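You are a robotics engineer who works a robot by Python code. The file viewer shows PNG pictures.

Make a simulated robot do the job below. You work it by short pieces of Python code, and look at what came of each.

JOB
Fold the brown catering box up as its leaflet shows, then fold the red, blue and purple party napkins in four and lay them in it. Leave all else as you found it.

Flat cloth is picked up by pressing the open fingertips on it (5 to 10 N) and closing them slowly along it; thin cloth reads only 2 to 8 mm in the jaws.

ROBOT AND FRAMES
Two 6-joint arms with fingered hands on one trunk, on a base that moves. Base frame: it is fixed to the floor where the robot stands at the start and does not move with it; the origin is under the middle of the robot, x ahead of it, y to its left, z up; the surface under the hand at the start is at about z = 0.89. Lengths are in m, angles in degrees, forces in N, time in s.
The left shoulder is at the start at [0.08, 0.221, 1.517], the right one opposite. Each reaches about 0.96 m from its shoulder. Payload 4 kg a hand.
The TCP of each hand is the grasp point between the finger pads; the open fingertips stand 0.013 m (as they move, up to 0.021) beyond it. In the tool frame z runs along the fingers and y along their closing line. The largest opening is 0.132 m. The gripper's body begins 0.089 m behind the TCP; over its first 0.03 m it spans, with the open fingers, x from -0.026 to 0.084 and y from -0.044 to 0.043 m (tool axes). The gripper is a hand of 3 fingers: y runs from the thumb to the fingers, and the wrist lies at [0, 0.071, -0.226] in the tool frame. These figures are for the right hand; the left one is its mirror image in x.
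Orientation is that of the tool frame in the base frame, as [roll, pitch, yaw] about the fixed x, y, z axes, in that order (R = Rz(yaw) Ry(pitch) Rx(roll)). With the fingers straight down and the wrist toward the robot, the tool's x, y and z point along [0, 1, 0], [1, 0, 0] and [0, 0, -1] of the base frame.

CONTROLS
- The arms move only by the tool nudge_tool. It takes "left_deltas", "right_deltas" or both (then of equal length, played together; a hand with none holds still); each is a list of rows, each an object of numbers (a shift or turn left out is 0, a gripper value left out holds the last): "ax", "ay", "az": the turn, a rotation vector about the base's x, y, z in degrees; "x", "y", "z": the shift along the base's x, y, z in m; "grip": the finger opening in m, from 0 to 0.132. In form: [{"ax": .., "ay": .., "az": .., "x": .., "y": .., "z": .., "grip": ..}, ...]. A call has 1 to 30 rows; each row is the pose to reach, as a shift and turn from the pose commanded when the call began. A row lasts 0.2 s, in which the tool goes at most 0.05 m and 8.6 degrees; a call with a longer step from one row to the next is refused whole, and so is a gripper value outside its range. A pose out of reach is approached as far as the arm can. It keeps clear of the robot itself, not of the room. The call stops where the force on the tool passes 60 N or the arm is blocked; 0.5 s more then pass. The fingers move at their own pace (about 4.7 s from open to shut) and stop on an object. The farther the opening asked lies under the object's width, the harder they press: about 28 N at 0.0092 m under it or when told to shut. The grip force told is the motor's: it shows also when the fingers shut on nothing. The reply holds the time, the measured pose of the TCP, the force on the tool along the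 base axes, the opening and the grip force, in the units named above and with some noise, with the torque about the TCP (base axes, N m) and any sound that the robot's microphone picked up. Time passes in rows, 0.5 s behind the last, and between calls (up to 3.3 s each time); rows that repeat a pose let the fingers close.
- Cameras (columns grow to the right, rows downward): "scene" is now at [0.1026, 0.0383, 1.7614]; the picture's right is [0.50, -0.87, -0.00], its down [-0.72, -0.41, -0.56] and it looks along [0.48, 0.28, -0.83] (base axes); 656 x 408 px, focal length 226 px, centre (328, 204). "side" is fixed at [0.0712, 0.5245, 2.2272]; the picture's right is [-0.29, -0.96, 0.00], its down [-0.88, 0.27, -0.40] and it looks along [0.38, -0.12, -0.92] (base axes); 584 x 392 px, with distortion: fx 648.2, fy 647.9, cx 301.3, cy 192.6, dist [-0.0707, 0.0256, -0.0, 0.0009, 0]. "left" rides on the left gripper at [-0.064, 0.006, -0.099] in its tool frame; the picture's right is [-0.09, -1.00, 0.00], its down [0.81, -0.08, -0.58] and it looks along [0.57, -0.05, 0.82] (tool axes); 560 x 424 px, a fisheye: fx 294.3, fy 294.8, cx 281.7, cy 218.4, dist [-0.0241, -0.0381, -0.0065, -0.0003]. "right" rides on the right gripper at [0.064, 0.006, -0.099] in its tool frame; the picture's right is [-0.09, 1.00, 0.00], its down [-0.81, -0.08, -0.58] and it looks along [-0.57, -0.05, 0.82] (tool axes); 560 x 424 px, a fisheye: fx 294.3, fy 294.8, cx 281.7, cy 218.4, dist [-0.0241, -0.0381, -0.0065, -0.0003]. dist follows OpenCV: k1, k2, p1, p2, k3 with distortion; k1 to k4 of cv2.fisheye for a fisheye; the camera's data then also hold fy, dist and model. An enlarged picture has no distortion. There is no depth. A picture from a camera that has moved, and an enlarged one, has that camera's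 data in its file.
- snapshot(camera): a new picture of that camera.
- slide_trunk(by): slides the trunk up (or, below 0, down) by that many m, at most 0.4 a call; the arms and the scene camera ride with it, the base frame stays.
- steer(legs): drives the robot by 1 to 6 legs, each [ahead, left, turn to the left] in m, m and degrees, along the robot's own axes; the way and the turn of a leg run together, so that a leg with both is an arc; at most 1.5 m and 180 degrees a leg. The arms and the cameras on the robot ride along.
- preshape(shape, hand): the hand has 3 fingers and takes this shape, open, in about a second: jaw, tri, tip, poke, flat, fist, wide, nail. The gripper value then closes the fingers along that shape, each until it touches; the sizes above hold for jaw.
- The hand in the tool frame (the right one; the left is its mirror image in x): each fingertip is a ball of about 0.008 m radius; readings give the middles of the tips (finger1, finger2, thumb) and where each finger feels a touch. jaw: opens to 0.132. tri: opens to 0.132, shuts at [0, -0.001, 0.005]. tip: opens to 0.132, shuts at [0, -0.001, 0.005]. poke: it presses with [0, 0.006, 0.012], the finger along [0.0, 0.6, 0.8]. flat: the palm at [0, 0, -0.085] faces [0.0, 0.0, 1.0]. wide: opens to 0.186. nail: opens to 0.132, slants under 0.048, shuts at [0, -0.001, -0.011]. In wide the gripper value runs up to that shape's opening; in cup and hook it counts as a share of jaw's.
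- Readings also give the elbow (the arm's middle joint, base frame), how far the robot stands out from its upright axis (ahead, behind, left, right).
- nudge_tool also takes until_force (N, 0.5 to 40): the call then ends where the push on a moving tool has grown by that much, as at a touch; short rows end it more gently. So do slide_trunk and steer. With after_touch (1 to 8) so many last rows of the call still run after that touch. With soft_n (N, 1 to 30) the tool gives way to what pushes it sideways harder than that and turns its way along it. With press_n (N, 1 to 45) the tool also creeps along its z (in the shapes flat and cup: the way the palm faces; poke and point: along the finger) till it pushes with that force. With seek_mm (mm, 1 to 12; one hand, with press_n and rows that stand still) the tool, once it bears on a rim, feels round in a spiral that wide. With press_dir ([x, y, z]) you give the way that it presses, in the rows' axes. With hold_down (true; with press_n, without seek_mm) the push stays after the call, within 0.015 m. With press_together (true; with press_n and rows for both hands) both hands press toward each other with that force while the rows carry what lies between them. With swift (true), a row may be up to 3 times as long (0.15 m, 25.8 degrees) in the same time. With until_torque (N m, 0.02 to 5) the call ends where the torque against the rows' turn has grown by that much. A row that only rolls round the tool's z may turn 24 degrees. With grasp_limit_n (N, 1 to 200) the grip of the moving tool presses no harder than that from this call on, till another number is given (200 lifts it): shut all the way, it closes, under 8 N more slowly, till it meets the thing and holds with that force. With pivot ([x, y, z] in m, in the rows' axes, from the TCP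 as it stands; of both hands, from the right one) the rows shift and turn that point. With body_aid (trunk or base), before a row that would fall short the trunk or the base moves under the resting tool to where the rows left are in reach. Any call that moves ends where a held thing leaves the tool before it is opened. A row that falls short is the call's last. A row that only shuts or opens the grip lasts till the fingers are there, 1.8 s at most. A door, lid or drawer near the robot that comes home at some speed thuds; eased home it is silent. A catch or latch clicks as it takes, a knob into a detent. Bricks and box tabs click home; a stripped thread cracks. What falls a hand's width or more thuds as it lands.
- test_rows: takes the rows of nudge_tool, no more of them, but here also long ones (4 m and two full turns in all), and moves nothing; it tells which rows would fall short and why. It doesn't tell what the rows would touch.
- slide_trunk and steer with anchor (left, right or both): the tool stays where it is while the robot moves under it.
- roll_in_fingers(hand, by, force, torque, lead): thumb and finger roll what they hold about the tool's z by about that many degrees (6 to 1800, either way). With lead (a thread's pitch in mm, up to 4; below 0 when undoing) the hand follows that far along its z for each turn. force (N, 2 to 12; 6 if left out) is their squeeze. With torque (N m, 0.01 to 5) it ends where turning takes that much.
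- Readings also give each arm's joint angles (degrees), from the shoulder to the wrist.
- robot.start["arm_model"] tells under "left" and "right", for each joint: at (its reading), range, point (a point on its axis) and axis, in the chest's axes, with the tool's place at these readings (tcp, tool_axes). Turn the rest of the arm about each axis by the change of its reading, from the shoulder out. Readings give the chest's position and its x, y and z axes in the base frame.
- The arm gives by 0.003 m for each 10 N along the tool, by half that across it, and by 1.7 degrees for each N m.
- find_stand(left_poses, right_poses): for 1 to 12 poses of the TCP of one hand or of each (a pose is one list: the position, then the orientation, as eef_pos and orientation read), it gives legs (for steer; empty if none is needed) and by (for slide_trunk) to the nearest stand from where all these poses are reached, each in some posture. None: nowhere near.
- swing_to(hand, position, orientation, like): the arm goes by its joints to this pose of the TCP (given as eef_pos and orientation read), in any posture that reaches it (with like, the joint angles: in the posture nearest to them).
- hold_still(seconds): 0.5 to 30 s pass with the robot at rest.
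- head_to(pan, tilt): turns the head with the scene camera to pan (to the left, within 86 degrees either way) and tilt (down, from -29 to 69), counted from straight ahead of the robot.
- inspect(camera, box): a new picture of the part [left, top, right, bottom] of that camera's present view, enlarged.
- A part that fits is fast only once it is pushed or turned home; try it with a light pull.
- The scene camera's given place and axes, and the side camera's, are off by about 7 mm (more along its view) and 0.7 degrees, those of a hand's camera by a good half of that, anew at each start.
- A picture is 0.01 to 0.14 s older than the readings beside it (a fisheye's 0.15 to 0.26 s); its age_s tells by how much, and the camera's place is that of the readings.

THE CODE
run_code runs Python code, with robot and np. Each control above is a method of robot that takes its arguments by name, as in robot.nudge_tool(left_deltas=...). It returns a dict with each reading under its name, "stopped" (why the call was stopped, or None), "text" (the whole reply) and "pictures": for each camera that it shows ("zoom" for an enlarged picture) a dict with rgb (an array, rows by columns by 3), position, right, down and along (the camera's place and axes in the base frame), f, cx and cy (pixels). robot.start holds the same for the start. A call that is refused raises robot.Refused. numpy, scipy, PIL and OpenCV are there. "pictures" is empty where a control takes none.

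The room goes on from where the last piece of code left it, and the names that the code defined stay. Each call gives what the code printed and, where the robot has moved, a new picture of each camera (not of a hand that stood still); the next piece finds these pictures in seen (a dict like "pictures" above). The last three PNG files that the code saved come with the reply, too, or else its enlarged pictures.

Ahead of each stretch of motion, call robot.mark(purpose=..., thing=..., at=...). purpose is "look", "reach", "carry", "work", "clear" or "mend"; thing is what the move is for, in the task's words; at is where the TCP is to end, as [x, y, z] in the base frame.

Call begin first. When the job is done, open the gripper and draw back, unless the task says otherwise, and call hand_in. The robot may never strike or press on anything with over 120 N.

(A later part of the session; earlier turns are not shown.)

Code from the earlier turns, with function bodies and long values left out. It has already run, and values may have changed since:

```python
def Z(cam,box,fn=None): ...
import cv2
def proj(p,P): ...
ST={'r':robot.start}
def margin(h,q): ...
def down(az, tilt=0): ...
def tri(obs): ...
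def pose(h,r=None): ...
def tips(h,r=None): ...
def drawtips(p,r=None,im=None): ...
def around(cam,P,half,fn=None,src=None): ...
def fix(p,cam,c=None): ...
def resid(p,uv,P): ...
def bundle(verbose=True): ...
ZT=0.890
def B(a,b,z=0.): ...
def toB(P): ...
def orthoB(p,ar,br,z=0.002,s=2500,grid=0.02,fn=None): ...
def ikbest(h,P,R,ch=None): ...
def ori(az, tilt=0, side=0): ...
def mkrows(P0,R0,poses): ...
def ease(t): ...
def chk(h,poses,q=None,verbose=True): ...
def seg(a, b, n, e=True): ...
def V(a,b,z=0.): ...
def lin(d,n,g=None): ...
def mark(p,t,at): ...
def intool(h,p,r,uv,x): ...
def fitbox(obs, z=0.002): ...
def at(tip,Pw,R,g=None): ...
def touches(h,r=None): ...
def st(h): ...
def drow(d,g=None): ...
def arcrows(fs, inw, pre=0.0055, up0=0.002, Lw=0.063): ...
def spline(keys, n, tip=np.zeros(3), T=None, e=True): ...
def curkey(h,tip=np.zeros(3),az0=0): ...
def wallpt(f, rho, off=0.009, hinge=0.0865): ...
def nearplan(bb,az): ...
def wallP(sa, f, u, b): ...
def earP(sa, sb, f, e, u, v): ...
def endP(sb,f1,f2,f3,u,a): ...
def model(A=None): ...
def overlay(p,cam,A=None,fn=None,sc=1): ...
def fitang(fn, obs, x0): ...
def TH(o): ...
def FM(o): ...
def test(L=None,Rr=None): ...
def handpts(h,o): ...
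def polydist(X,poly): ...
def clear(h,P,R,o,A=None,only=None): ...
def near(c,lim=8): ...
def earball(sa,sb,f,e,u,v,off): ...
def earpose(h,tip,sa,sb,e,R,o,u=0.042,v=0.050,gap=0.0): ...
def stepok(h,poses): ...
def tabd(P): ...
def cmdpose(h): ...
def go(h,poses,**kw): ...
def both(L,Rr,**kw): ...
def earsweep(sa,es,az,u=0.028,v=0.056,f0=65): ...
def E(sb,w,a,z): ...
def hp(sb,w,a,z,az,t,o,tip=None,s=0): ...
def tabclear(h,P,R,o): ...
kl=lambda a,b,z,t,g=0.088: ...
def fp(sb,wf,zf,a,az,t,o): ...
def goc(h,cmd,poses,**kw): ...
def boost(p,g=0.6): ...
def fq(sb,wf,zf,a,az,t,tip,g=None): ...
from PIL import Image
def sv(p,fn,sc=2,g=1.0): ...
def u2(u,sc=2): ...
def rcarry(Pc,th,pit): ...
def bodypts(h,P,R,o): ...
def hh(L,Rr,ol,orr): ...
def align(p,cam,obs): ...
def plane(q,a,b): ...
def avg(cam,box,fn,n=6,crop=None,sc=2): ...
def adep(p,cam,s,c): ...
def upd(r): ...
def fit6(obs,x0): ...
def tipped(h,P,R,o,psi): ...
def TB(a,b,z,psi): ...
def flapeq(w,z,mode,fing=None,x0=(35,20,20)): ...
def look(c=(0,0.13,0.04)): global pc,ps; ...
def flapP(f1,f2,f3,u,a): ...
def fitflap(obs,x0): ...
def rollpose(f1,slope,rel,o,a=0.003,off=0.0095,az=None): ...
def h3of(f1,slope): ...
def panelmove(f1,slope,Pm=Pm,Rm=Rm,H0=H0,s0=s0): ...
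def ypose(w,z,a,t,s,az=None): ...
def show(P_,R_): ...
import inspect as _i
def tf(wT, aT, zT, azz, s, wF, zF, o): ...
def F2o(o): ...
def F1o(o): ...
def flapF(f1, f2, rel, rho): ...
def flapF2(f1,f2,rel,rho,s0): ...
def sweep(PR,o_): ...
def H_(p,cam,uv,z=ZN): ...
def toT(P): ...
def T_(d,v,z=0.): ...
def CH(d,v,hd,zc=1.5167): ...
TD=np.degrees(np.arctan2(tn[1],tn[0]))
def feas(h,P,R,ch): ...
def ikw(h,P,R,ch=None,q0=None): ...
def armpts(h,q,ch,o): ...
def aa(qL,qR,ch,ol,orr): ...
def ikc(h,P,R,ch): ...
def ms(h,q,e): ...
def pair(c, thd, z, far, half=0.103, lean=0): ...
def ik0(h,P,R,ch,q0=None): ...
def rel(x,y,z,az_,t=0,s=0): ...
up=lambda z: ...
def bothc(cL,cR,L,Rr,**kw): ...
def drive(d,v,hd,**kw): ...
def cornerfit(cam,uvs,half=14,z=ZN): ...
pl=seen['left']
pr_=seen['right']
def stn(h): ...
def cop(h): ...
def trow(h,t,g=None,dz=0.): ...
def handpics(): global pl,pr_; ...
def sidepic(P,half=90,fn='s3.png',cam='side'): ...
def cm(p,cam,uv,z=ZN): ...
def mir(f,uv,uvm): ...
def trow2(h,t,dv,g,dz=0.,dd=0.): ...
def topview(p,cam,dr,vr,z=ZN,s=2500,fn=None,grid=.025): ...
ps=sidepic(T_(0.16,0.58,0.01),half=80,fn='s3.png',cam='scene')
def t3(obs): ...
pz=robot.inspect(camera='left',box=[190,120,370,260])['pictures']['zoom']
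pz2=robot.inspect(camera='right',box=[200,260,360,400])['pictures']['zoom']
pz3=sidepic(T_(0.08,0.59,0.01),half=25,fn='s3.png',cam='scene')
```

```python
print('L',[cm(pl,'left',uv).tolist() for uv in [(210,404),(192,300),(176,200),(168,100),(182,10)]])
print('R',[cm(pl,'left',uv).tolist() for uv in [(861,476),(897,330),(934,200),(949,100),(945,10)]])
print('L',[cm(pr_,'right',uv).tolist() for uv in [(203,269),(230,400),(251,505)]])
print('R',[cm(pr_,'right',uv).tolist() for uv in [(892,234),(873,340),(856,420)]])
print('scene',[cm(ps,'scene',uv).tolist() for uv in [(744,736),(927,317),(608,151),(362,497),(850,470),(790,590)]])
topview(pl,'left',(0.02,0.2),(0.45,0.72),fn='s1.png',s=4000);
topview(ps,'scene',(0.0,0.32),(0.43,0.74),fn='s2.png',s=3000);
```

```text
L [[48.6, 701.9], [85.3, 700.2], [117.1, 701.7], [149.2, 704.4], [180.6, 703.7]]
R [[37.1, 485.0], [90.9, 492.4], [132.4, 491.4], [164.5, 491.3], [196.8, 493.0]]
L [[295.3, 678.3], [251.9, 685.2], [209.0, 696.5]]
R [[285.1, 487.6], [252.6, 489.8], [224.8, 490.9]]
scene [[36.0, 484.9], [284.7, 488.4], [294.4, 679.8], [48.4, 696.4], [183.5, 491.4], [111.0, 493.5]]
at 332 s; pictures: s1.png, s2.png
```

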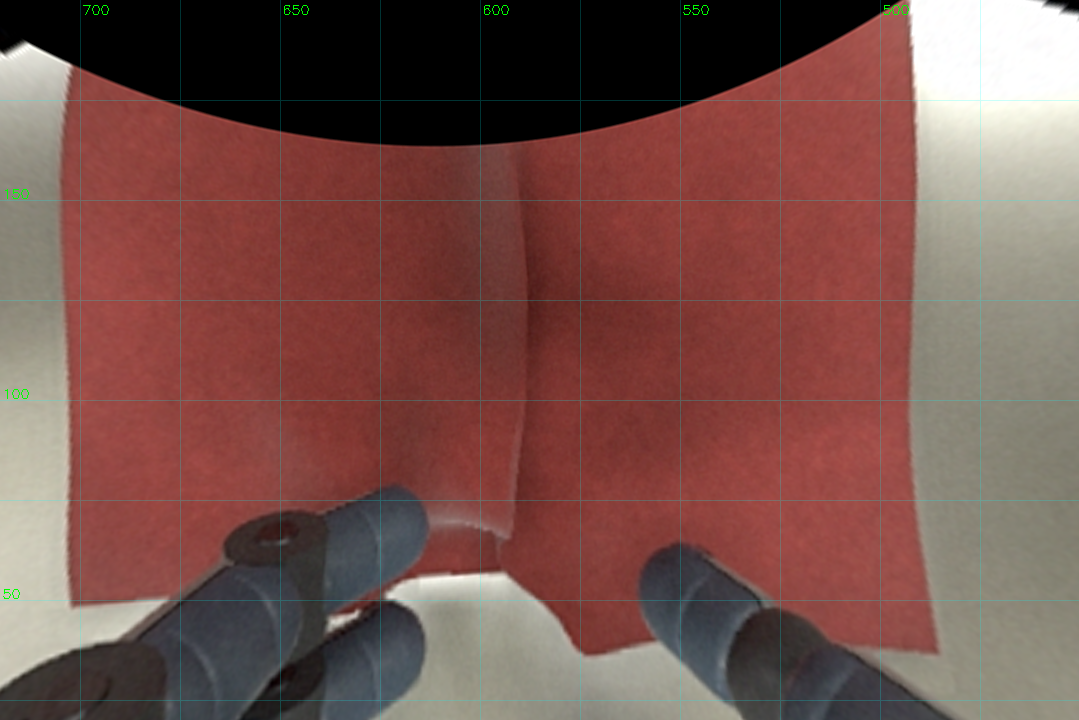

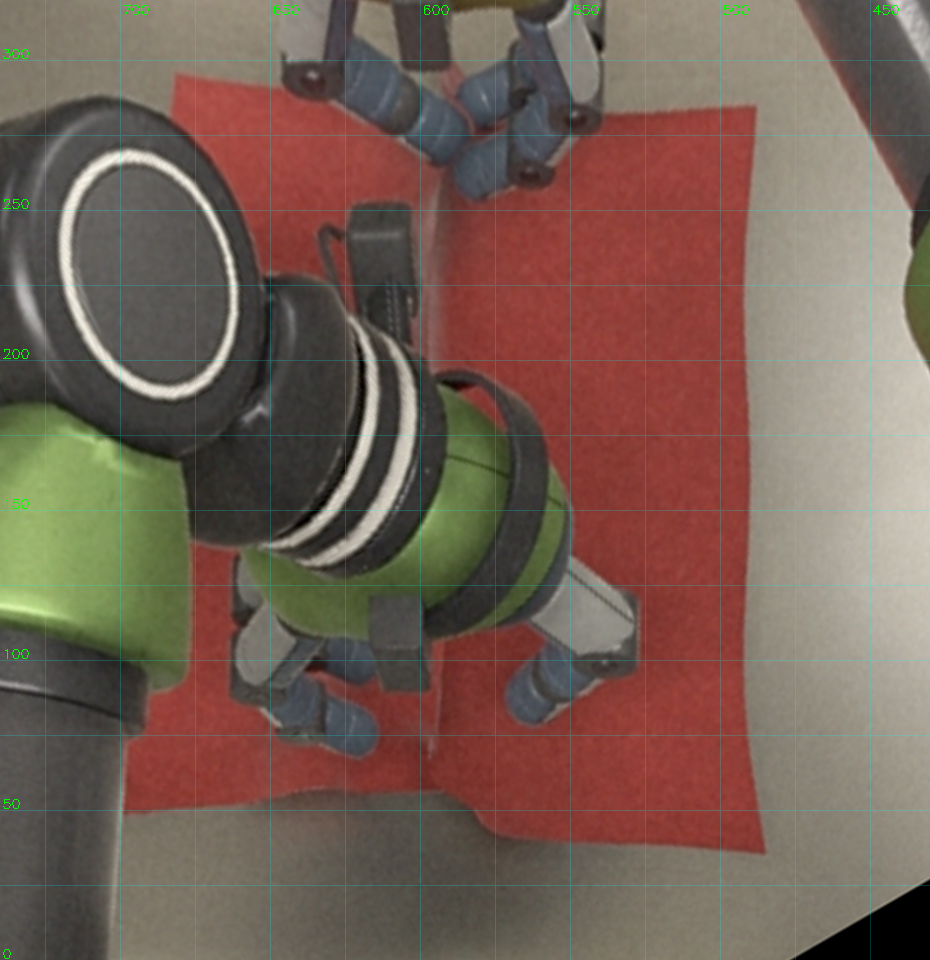

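```python
k=curkey('left',az0=TD+90); print(k, ST['r']['left_fingertips'], curkey('right',az0=TD-90))
tg=T_(0.091,0.595,0.0165)
L=spline([k,(T_(0.086,0.594,0.033),TD+90,-0.1,0,0.032),(tg,TD+90,-0.15,0,0.032)],5)
print(test(L))
q=chk('left',L)
r=ST['r']; ch=CH(-0.353,0.478,8.5,1.517); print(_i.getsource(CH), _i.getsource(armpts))
```

```text
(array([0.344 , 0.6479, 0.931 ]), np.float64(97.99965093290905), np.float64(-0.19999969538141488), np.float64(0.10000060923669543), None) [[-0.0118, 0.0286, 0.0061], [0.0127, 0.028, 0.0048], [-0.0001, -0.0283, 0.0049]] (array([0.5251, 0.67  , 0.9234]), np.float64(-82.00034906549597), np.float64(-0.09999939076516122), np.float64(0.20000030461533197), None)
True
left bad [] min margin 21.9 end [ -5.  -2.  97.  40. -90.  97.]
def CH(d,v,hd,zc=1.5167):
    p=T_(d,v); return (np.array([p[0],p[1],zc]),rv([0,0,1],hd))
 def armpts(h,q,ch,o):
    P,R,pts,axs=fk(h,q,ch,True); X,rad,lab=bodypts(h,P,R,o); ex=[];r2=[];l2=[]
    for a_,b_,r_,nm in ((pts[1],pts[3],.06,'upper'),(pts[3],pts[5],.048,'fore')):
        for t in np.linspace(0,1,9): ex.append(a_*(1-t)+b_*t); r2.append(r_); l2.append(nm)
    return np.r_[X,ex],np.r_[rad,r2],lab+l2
at 332 s; pictures: scene, side
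```

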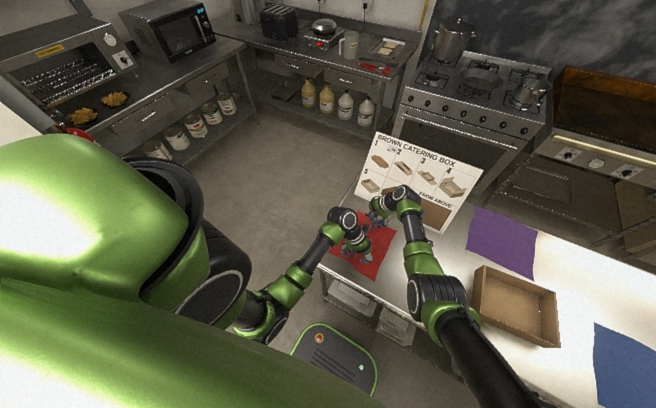

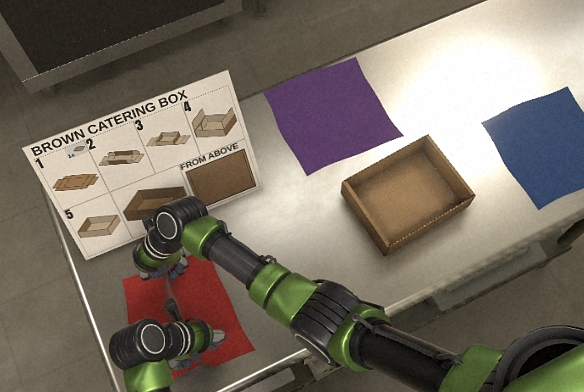

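```python
BASE={'left':(np.array(ST['r']['left_ft_force']),np.array(ST['r']['left_moment'])),'right':(np.array(ST['r']['right_ft_force']),np.array(ST['r']['right_moment']))}
tg=T_(0.091,0.595,0.0152)
L=spline([k,(T_(0.088,0.594,0.031),TD+90,-0.15,0,0.032),(tg,TD+90,-0.15,0,0.032)],5)
mark('mend','red napkin',tg)
r=go('left',L); stn('left'); cop('left'); handpics()
```

```text
left t 334.0 None tcp [ 90.5 594.7  15.1] tips [[102.5, 618.9, 10.0], [79.1, 618.1, 10.0], [90.8, 569.8, 11.1]] 
     touch [] F [ 0.8 -0.3  1.3] open 0.0325 gf 0.0
     left F tool [ 0.4 -0.5 -0.3] M [-0.103 -0.056 -0.031] cop y 365.6 tips [[-0.012, 0.0242, 0.0051], [0.0114, 0.0234, 0.0052], [-0.0003, -0.0249, 0.0039]]
at 334 s; pictures: scene, left, side, s1.png, s2.png
```

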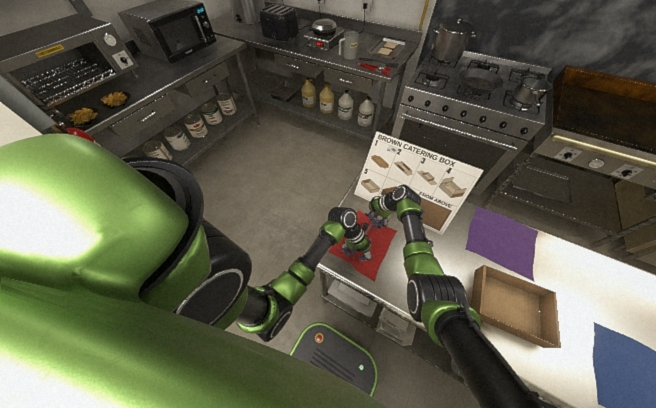

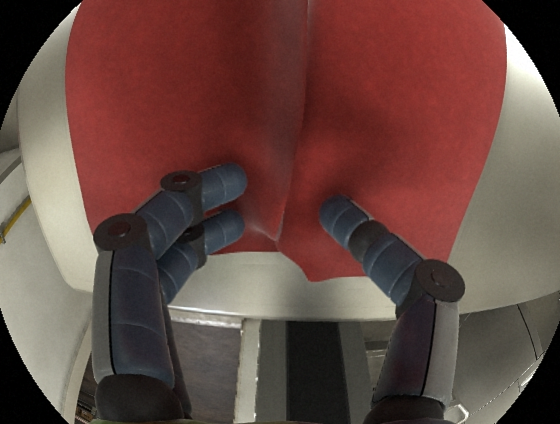

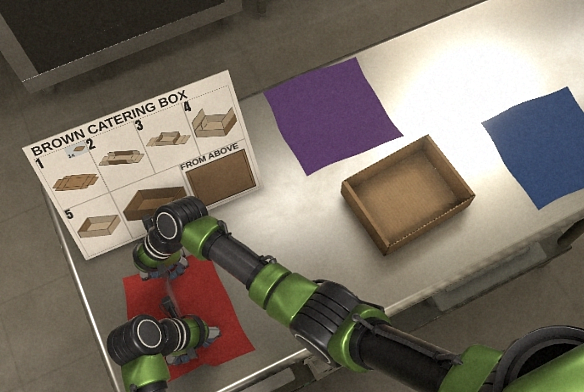

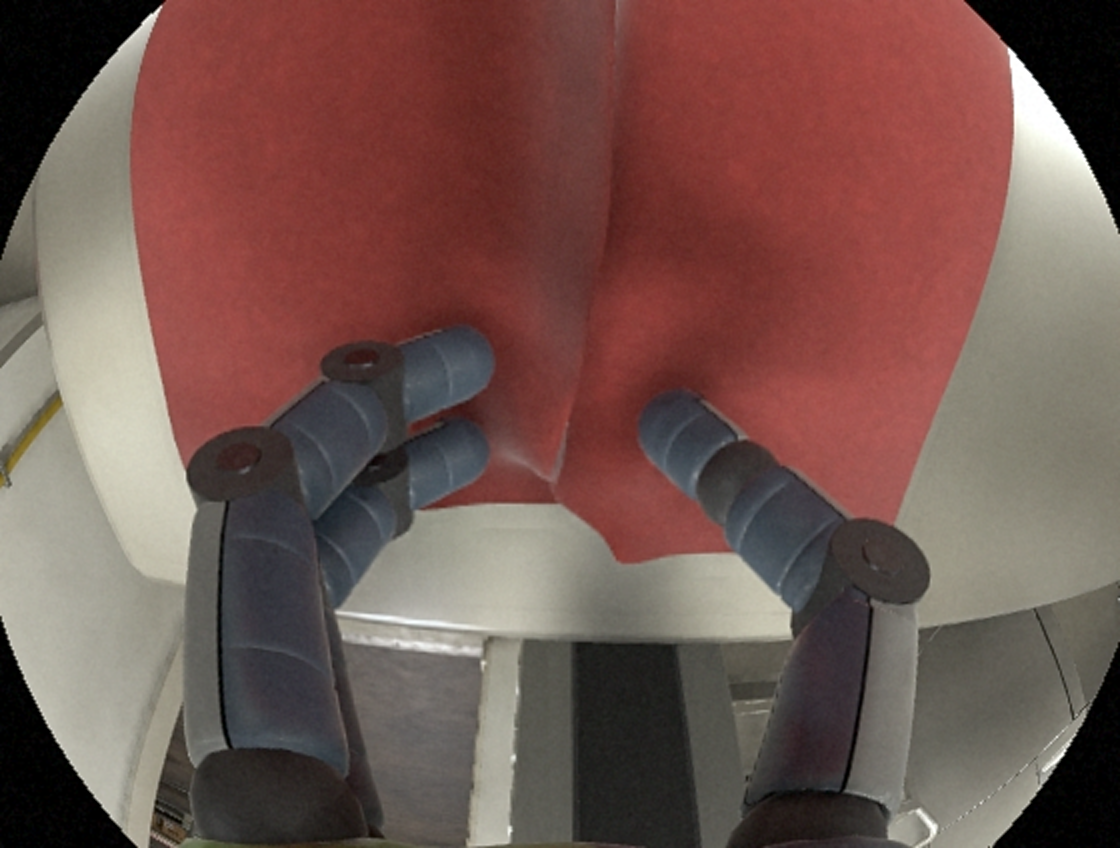

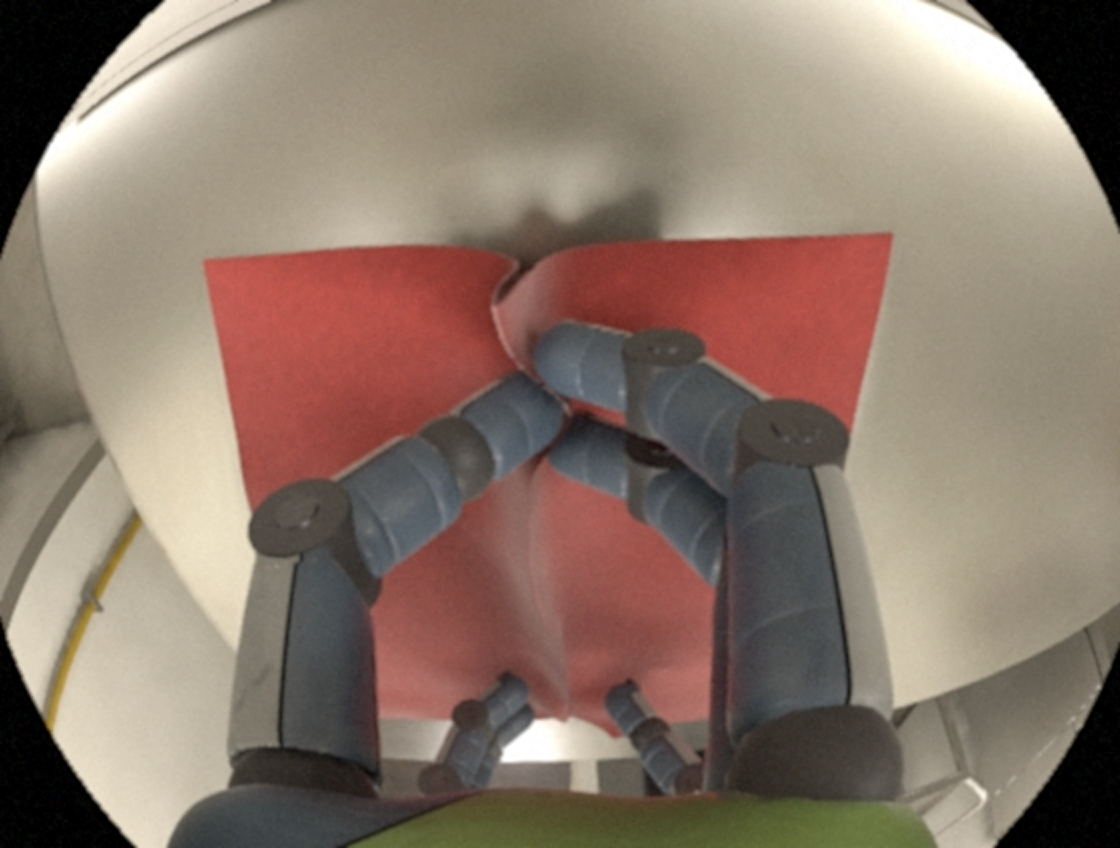

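```python
mark('mend','red napkin',pose('left')[0])
rows=[dict(grip=g,z=0.0) for g in (0.028,0.024,0.020,0.016,0.012,0.008,0.004,0.0)]
r=upd(robot.nudge_tool(left_deltas=rows)); stn('left'); cop('left'); stn('right'); handpics()
```

```text
left t 336.8 None tcp [ 90.7 594.4  15.3] tips [[102.6, 600.4, 12.6], [78.5, 600.9, 11.9], [91.3, 589.6, 14.3]] 
     touch [] F [ 0.9 -0.2  1.5] open 0.0052 gf 14.9
     left F tool [ 0.3 -0.5 -0.5] M [-0.08  -0.073 -0.04 ] cop y 171.8 tips [[-0.0119, 0.006, 0.0027], [0.0122, 0.0064, 0.0034], [-0.0006, -0.0048, 0.001]]
  right t 336.8 None tcp [256.9 583.9  33.3] tips [[268.4, 577.8, 30.7], [245.3, 578.7, 29.8], [256.6, 590.4, 33.0]] 
     touch [] F [-0.1 -0.2 -1.1] open 0.0052 gf 14.9
at 337 s; pictures: scene, left, side, s1.png, s2.png
```

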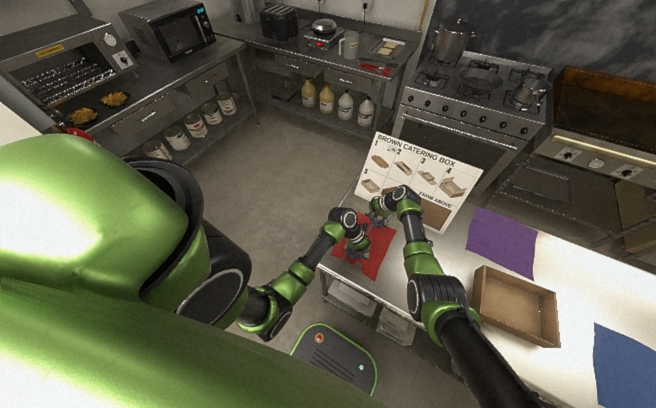

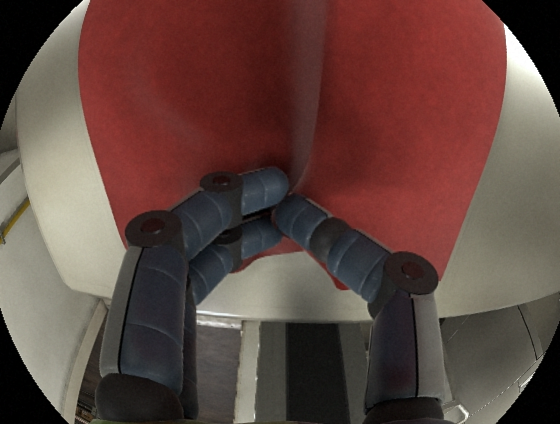

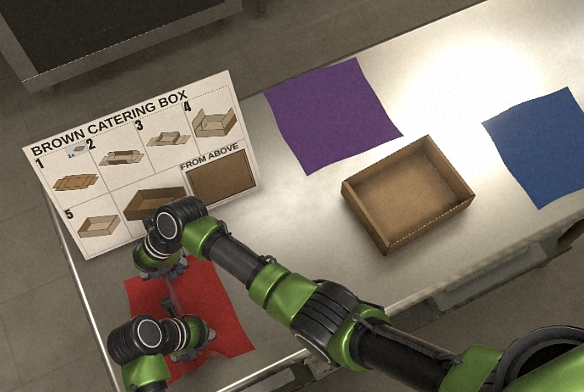

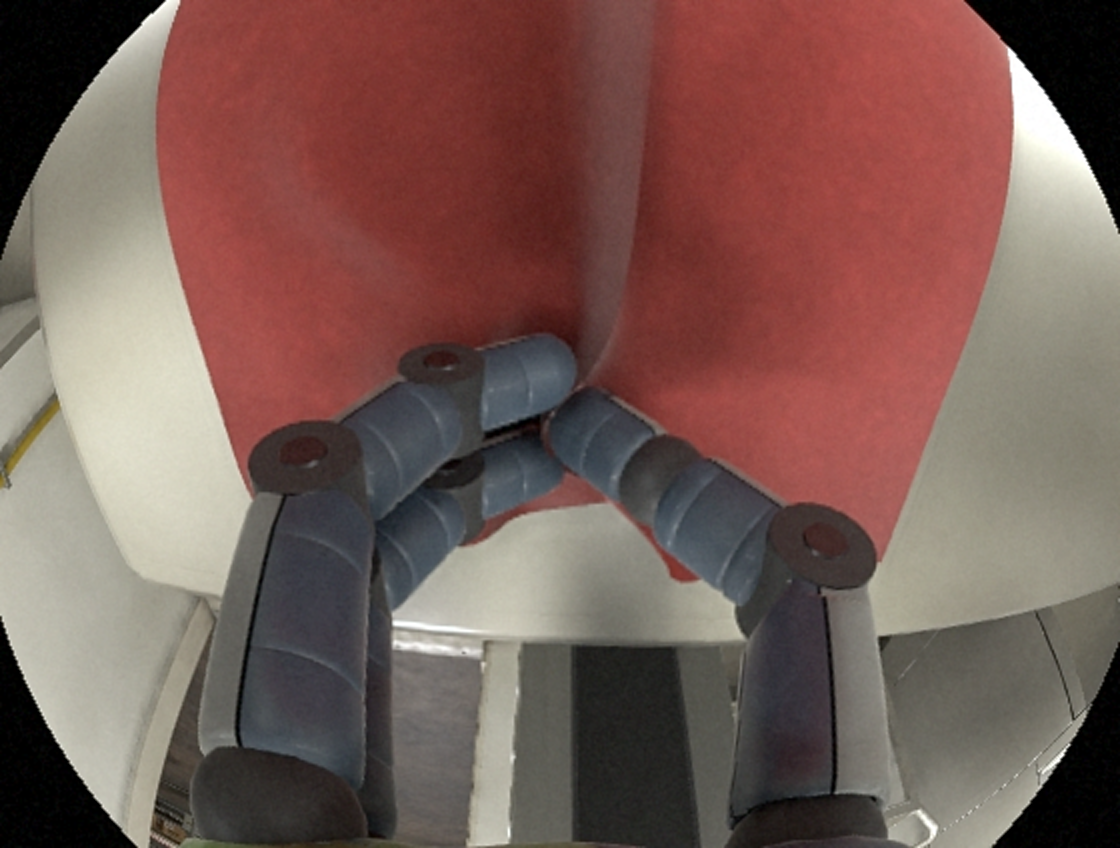

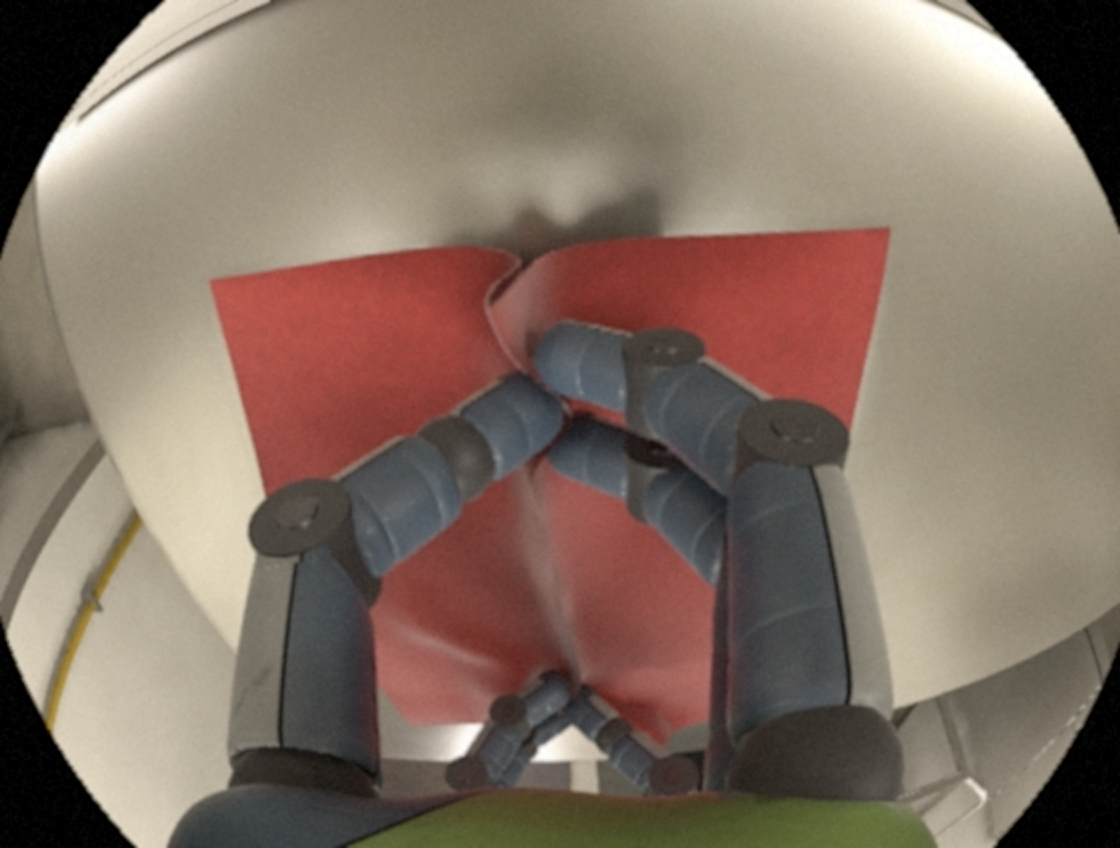

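```python
def pairpath(keys,n,far,half,T=None,first=True,e=True):
    # keys: (d,v,z,thd,lean,grip)
    out={}
    for h,sg in (('left',1),('right',-1)):
        K=[curkey(h,az0=TD+keys[0][3]+90*sg)] if first else []
        for d,v,z,thd,lean,g in keys:
            P,R=pair((d,v),thd,z,far,half,lean)[h]; K.append((P,TD+thd+90*sg,lean*sg,0,g))
        out[h]=spline(K,n,T=T,e=e)
    return out['left'],out['right']
def chest():
    r=ST['r']; return (np.array(r['chest position']),np.array(r['chest axes']).T)
def chk2(L,Rr,qL=None,qR=None,step=2):
    QL=chk('left',L,qL); QR=chk('right',Rr,qR); ch=chest()
    print([aa(QL[i],QR[i],ch,L[i][2] or 0.01,Rr[i][2] or 0.01) for i in range(0,len(L),step)]); return QL,QR
print(chest(),CH(-0.353,0.478,8.5))
L,Rr=pairpath([(0.170,0.589,0.065,-2,0,None),(0.168,0.585,0.145,0,-5,None)],12,'right',0.083,T=[0,1,2.6])
print(test(L,Rr)); QL,QR=chk2(L,Rr)
print([round(1000*np.linalg.norm(a[0]-b[0]),1) for a,b in zip(L,Rr)])
L2,R2=pairpath([(0.168,0.585,0.145,0,-5,None),(0.168,0.545,0.115,0,-12,None),(0.168,0.485,0.06,0,-23,None),(0.168,0.435,0.022,0,-30,None)],14,'right',0.083,first=False)
print(test(L+L2,Rr+R2)); chk2(L2,R2,QL[-1],QR[-1]);
```

```text
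(array([-0.0597,  0.4755,  1.5167]), array([[ 0.9894, -0.1453,  0.0023],
       [ 0.1453,  0.9894,  0.001 ],
       [-0.0024, -0.0006,  1.    ]])) (array([-0.0622,  0.474 ,  1.5167]), array([[ 0.989 , -0.1478,  0.    ],
       [ 0.1478,  0.989 ,  0.    ],
       [ 0.    ,  0.    ,  1.    ]]))
True
left bad [] min margin 8.3 end [ -10.    1.  116.   36. -107.  114.]
right bad [] min margin 33.3 end [-24.  33.  68.  41. -82. 115.]
[(50, 'cam', 'palm'), (49, 'cam', 'ball'), (45, 'cam', 'ball'), (43, 'cam', 'ball'), (43, 'cam', 'ball'), (45, 'cam', 'ball')]
[np.float64(167.1), np.float64(166.7), np.float64(166.4), np.float64(166.1), np.float64(166.0), np.float64(165.9), np.float64(165.9), np.float64(165.9), np.float64(165.9), np.float64(165.9), np.float64(166.0), np.float64(166.0)]
True
left bad [] min margin 9.1 end [-41.  15.  77.   8. -86. 131.]
right bad [] min margin 30.8 end [ -1.  28.  46.  71. -84.  75.]
[(45, 'cam', 'ball'), (45, 'cam', 'ball'), (45, 'cam', 'ball'), (45, 'cam', 'ball'), (45, 'cam', 'ball'), (42, 'ball2', 'fore'), (31, 'fore', 'fore')]
at 337 s; pictures: scene, side
```

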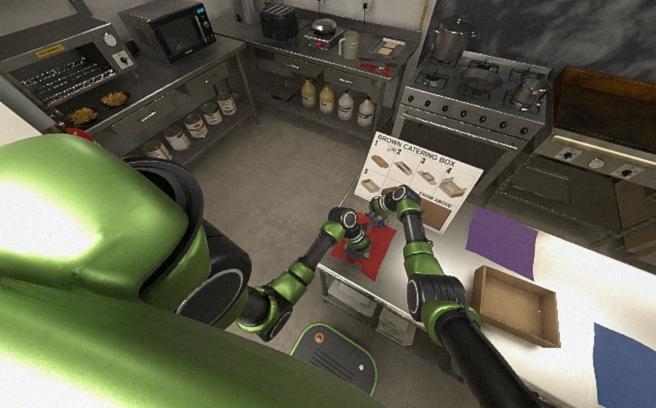

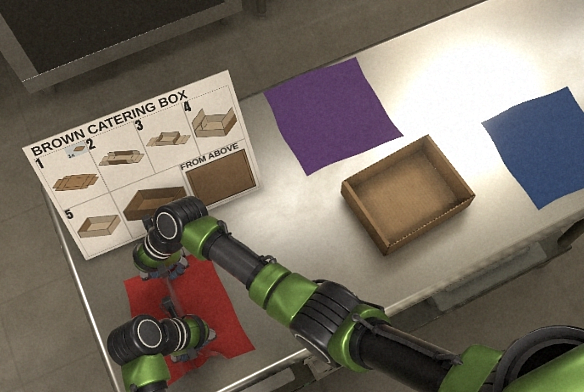

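```python
mark('work','red napkin',L[-1][0])
r=both(L,Rr); stn('left'); stn('right'); handpics(); ps=sidepic(T_(0.16,0.58,0.08),half=70,fn='s3.png',cam='scene')
```

```text
left t 340.3 None tcp [ 85.5 585.6 145. ] tips [[97.0, 591.7, 141.2], [73.3, 592.3, 142.2], [85.5, 579.6, 142.9]] 
     touch [] F [ 1.1 -0.1  0.1] open 0.0043 gf 14.8
  right t 340.3 None tcp [251.  584.9 144.9] tips [[262.6, 579.2, 141.7], [239.5, 579.9, 141.0], [250.6, 591.4, 145.2]] 
     touch [] F [ 0.4 -0.1 -0.4] open 0.0052 gf 15.1
at 343 s; pictures: scene, right, left, side, s1.png, s2.png, s3.png
```

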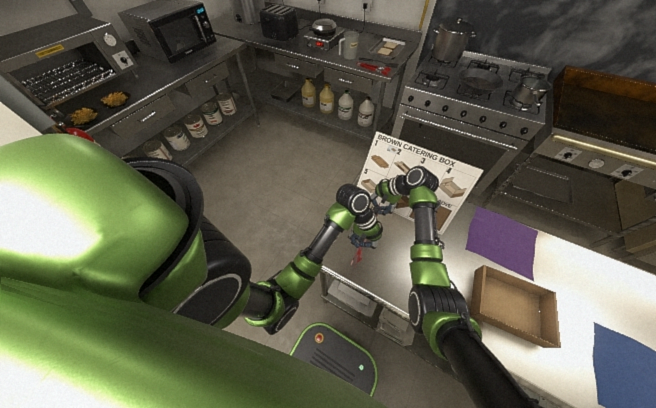

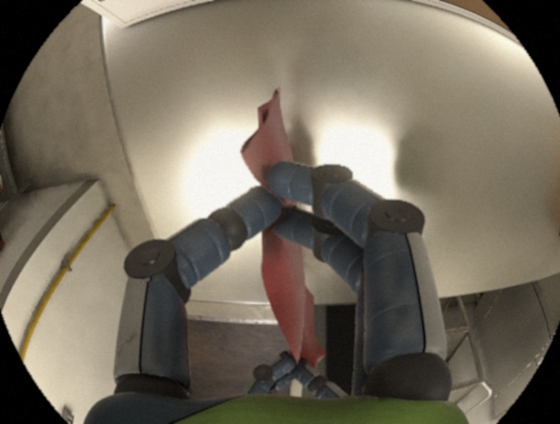

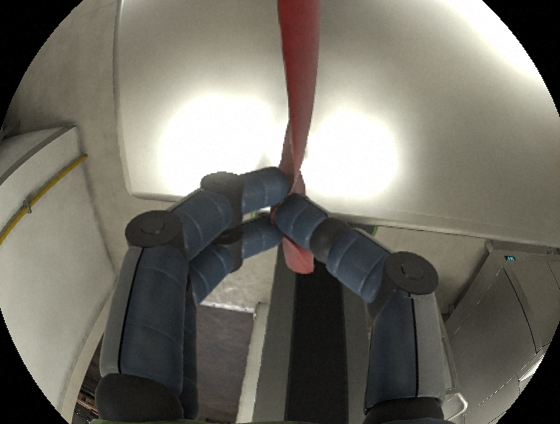

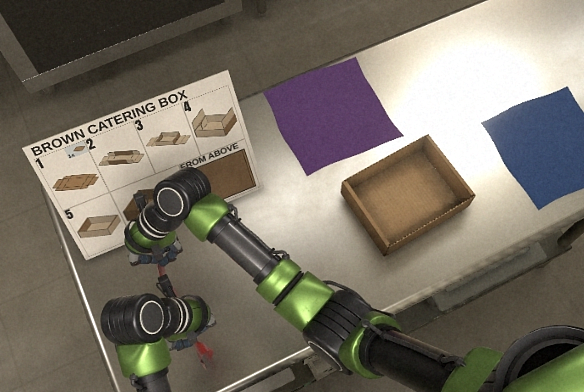

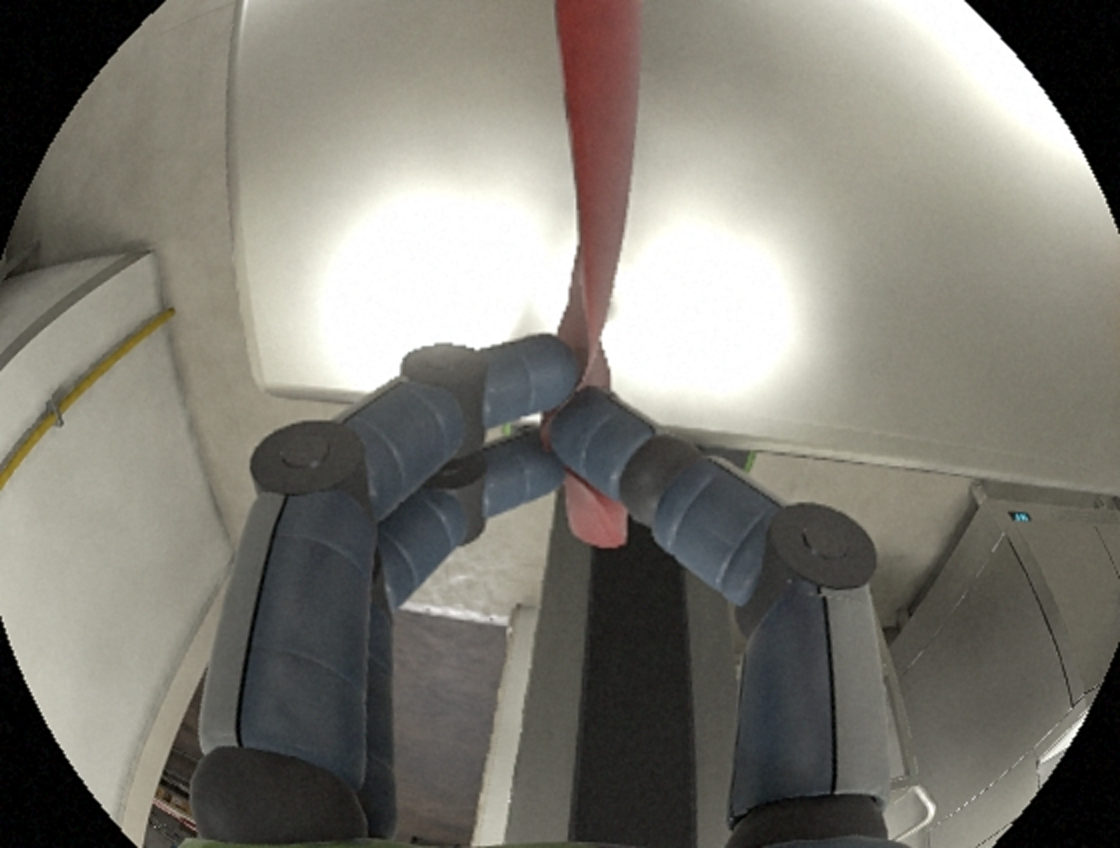

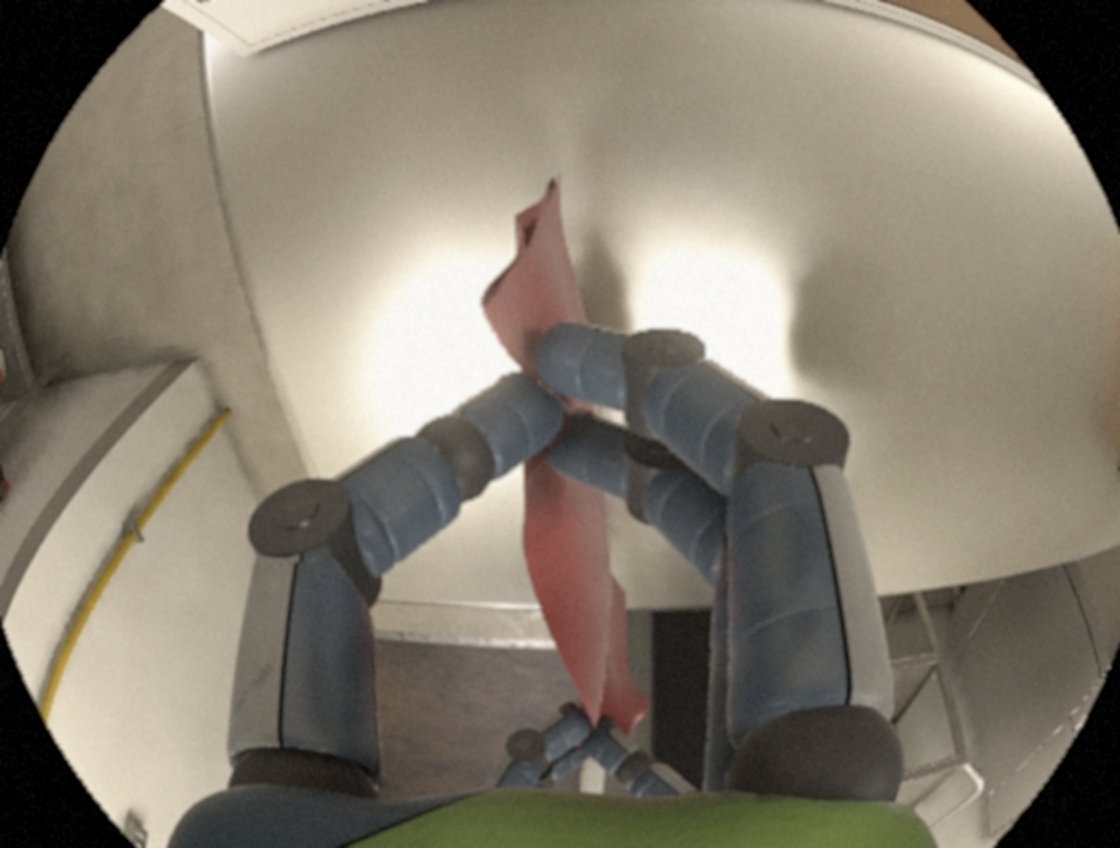

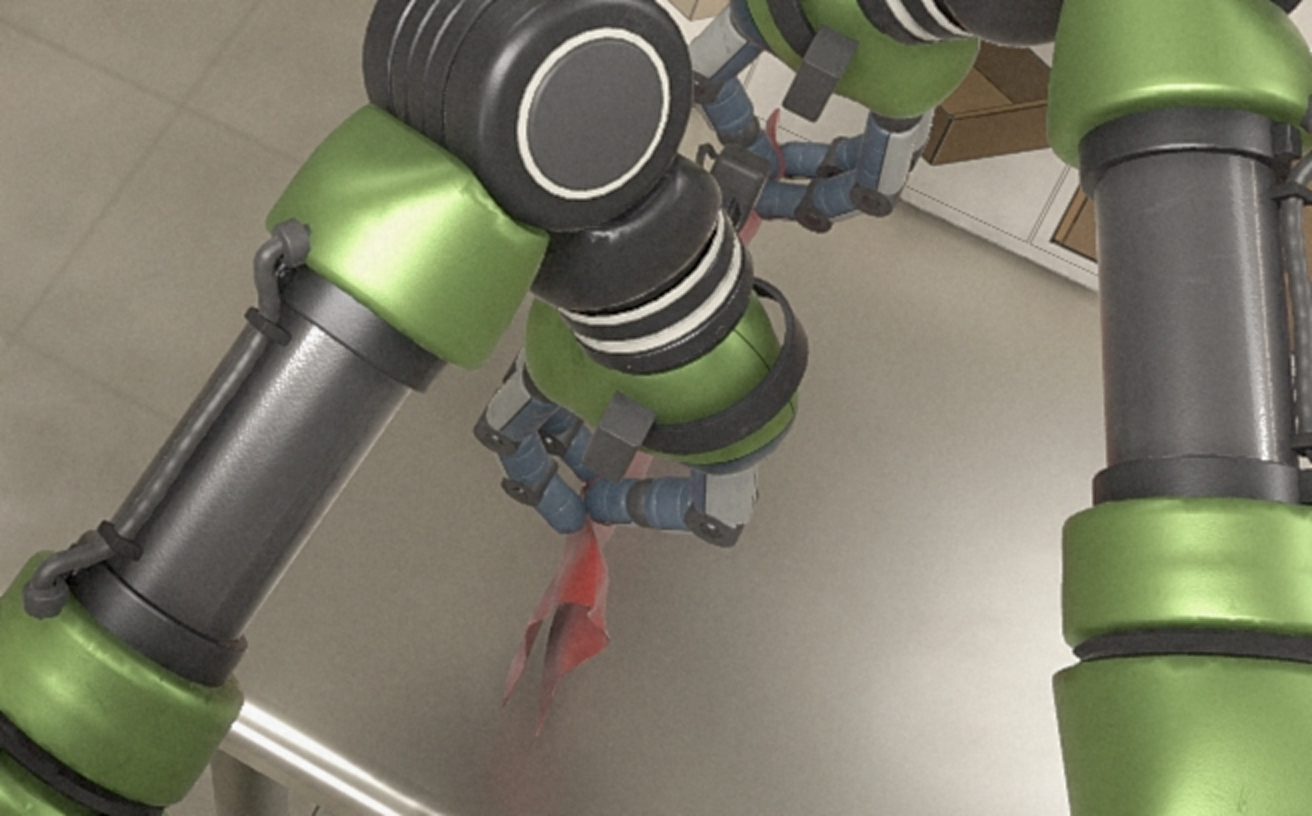

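```python
pz3=sidepic(T_(0.045,0.585,0.08),half=22,fn='s1.png',cam='scene')
pz4=sidepic(T_(0.06,0.585,0.07),half=50,fn='s2.png',cam='side')
L2,R2=pairpath([(0.168,0.55,0.118,0,-12,None),(0.168,0.49,0.062,0,-23,None),(0.168,0.44,0.022,0,-30,None)],15,'right',0.0828)
print(test(L2,R2)); chk2(L2,R2);
print([(1000*toT(a[0])).round(0)[1:].tolist() for a in L2])
```

```text
True
left bad [] min margin 9.0 end [-41.  15.  78.   8. -86. 131.]
right bad [] min margin 31.3 end [ -1.  28.  46.  71. -84.  75.]
[(45, 'cam', 'ball'), (45, 'cam', 'ball'), (45, 'cam', 'ball'), (45, 'cam', 'ball'), (45, 'cam', 'ball'), (45, 'cam', 'ball'), (37, 'fore', 'fore'), (30, 'fore', 'fore')]
[[581.0, 141.0], [573.0, 136.0], [565.0, 130.0], [554.0, 122.0], [543.0, 112.0], [532.0, 102.0], [520.0, 90.0], [507.0, 78.0], [495.0, 67.0], [483.0, 56.0], [472.0, 47.0], [461.0, 38.0], [452.0, 31.0], [445.0, 26.0], [440.0, 22.0]]
at 351 s; pictures: scene, side, s1.png, s2.png
```

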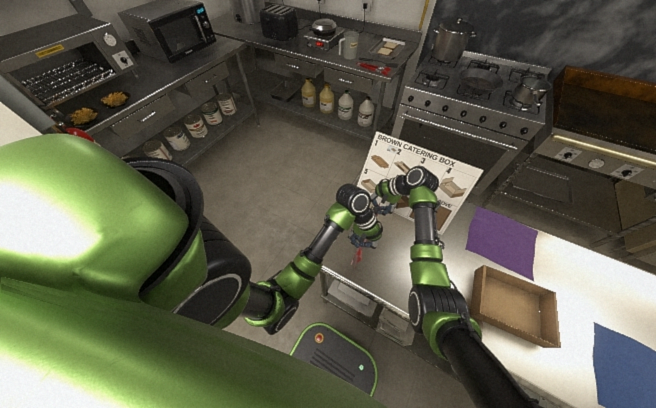

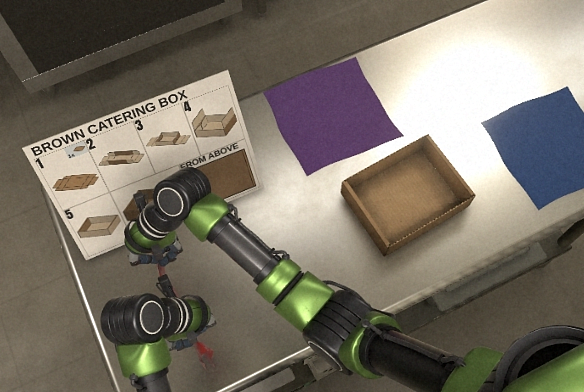

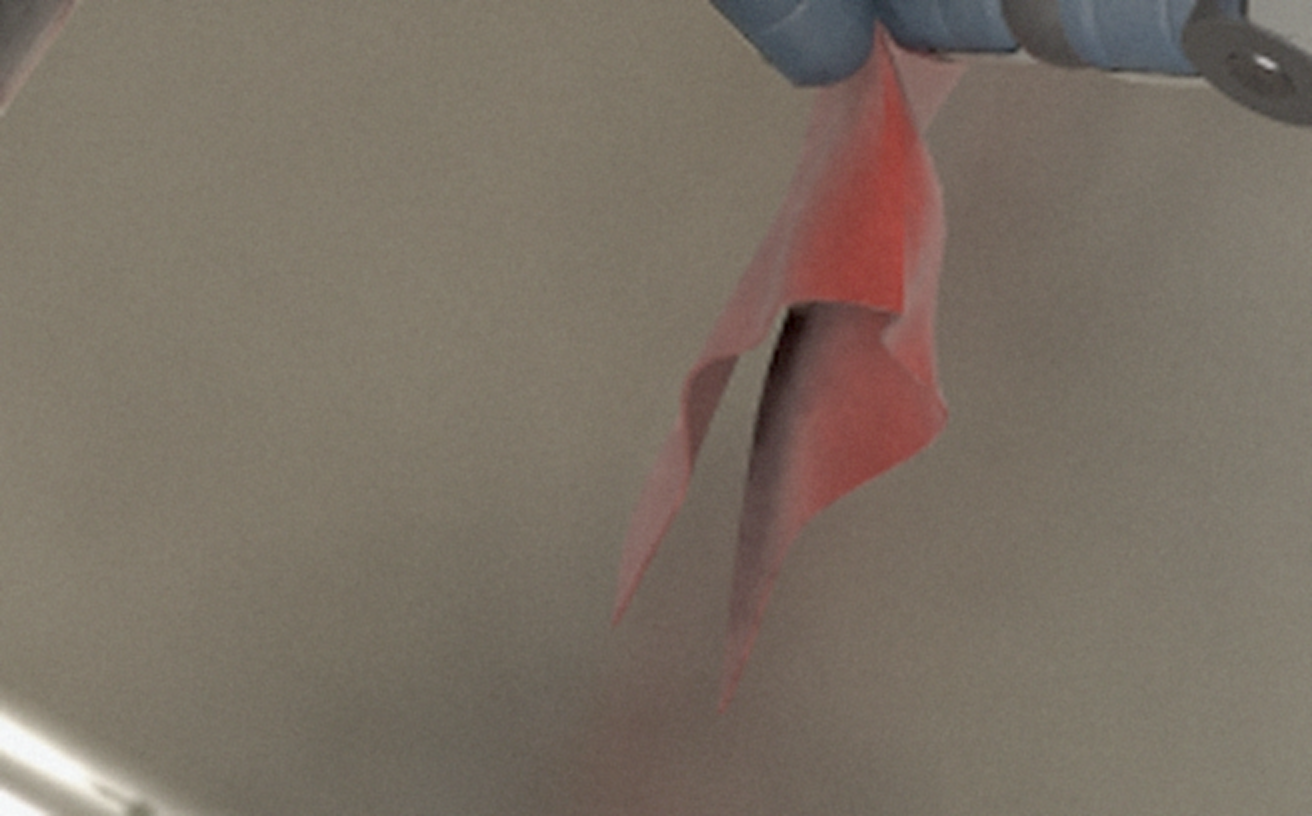

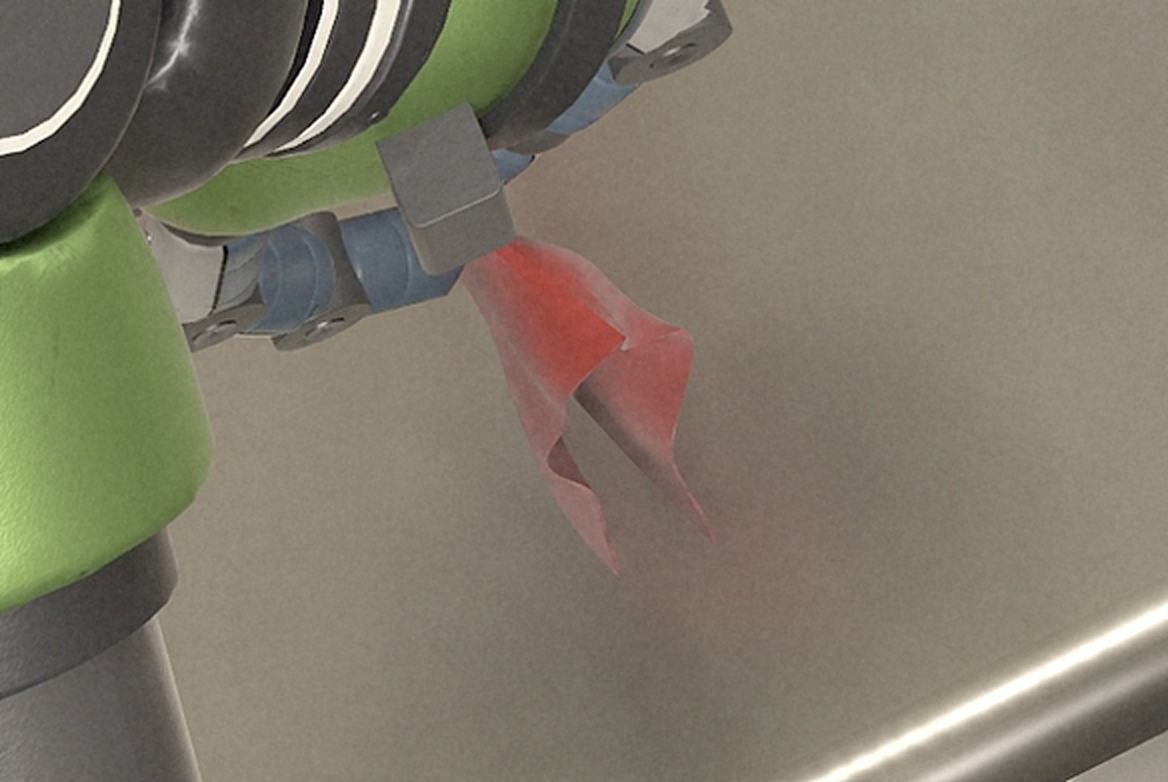

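```python
mark('work','red napkin',L2[-1][0])
r=both(L2,R2); stn('left'); stn('right'); handpics(); ps=sidepic(T_(0.16,0.50,0.02),half=70,fn='s3.png',cam='scene')
```

```text
left t 356.2 None tcp [ 84.7 439.6  22.1] tips [[96.2, 446.7, 21.3], [72.4, 446.8, 22.3], [84.7, 435.0, 17.6]] 
     touch [] F [-0.5  0.3  0.9] open 0.0043 gf 14.3
  right t 356.2 None tcp [250.6 439.8  22.3] tips [[262.2, 436.0, 17.0], [239.1, 436.9, 16.6], [250.2, 445.6, 25.3]] 
     touch [] F [0.6 0.3 0. ] open 0.0052 gf 14.8
at 356 s; pictures: scene, right, left, side, s1.png, s2.png, s3.png
```

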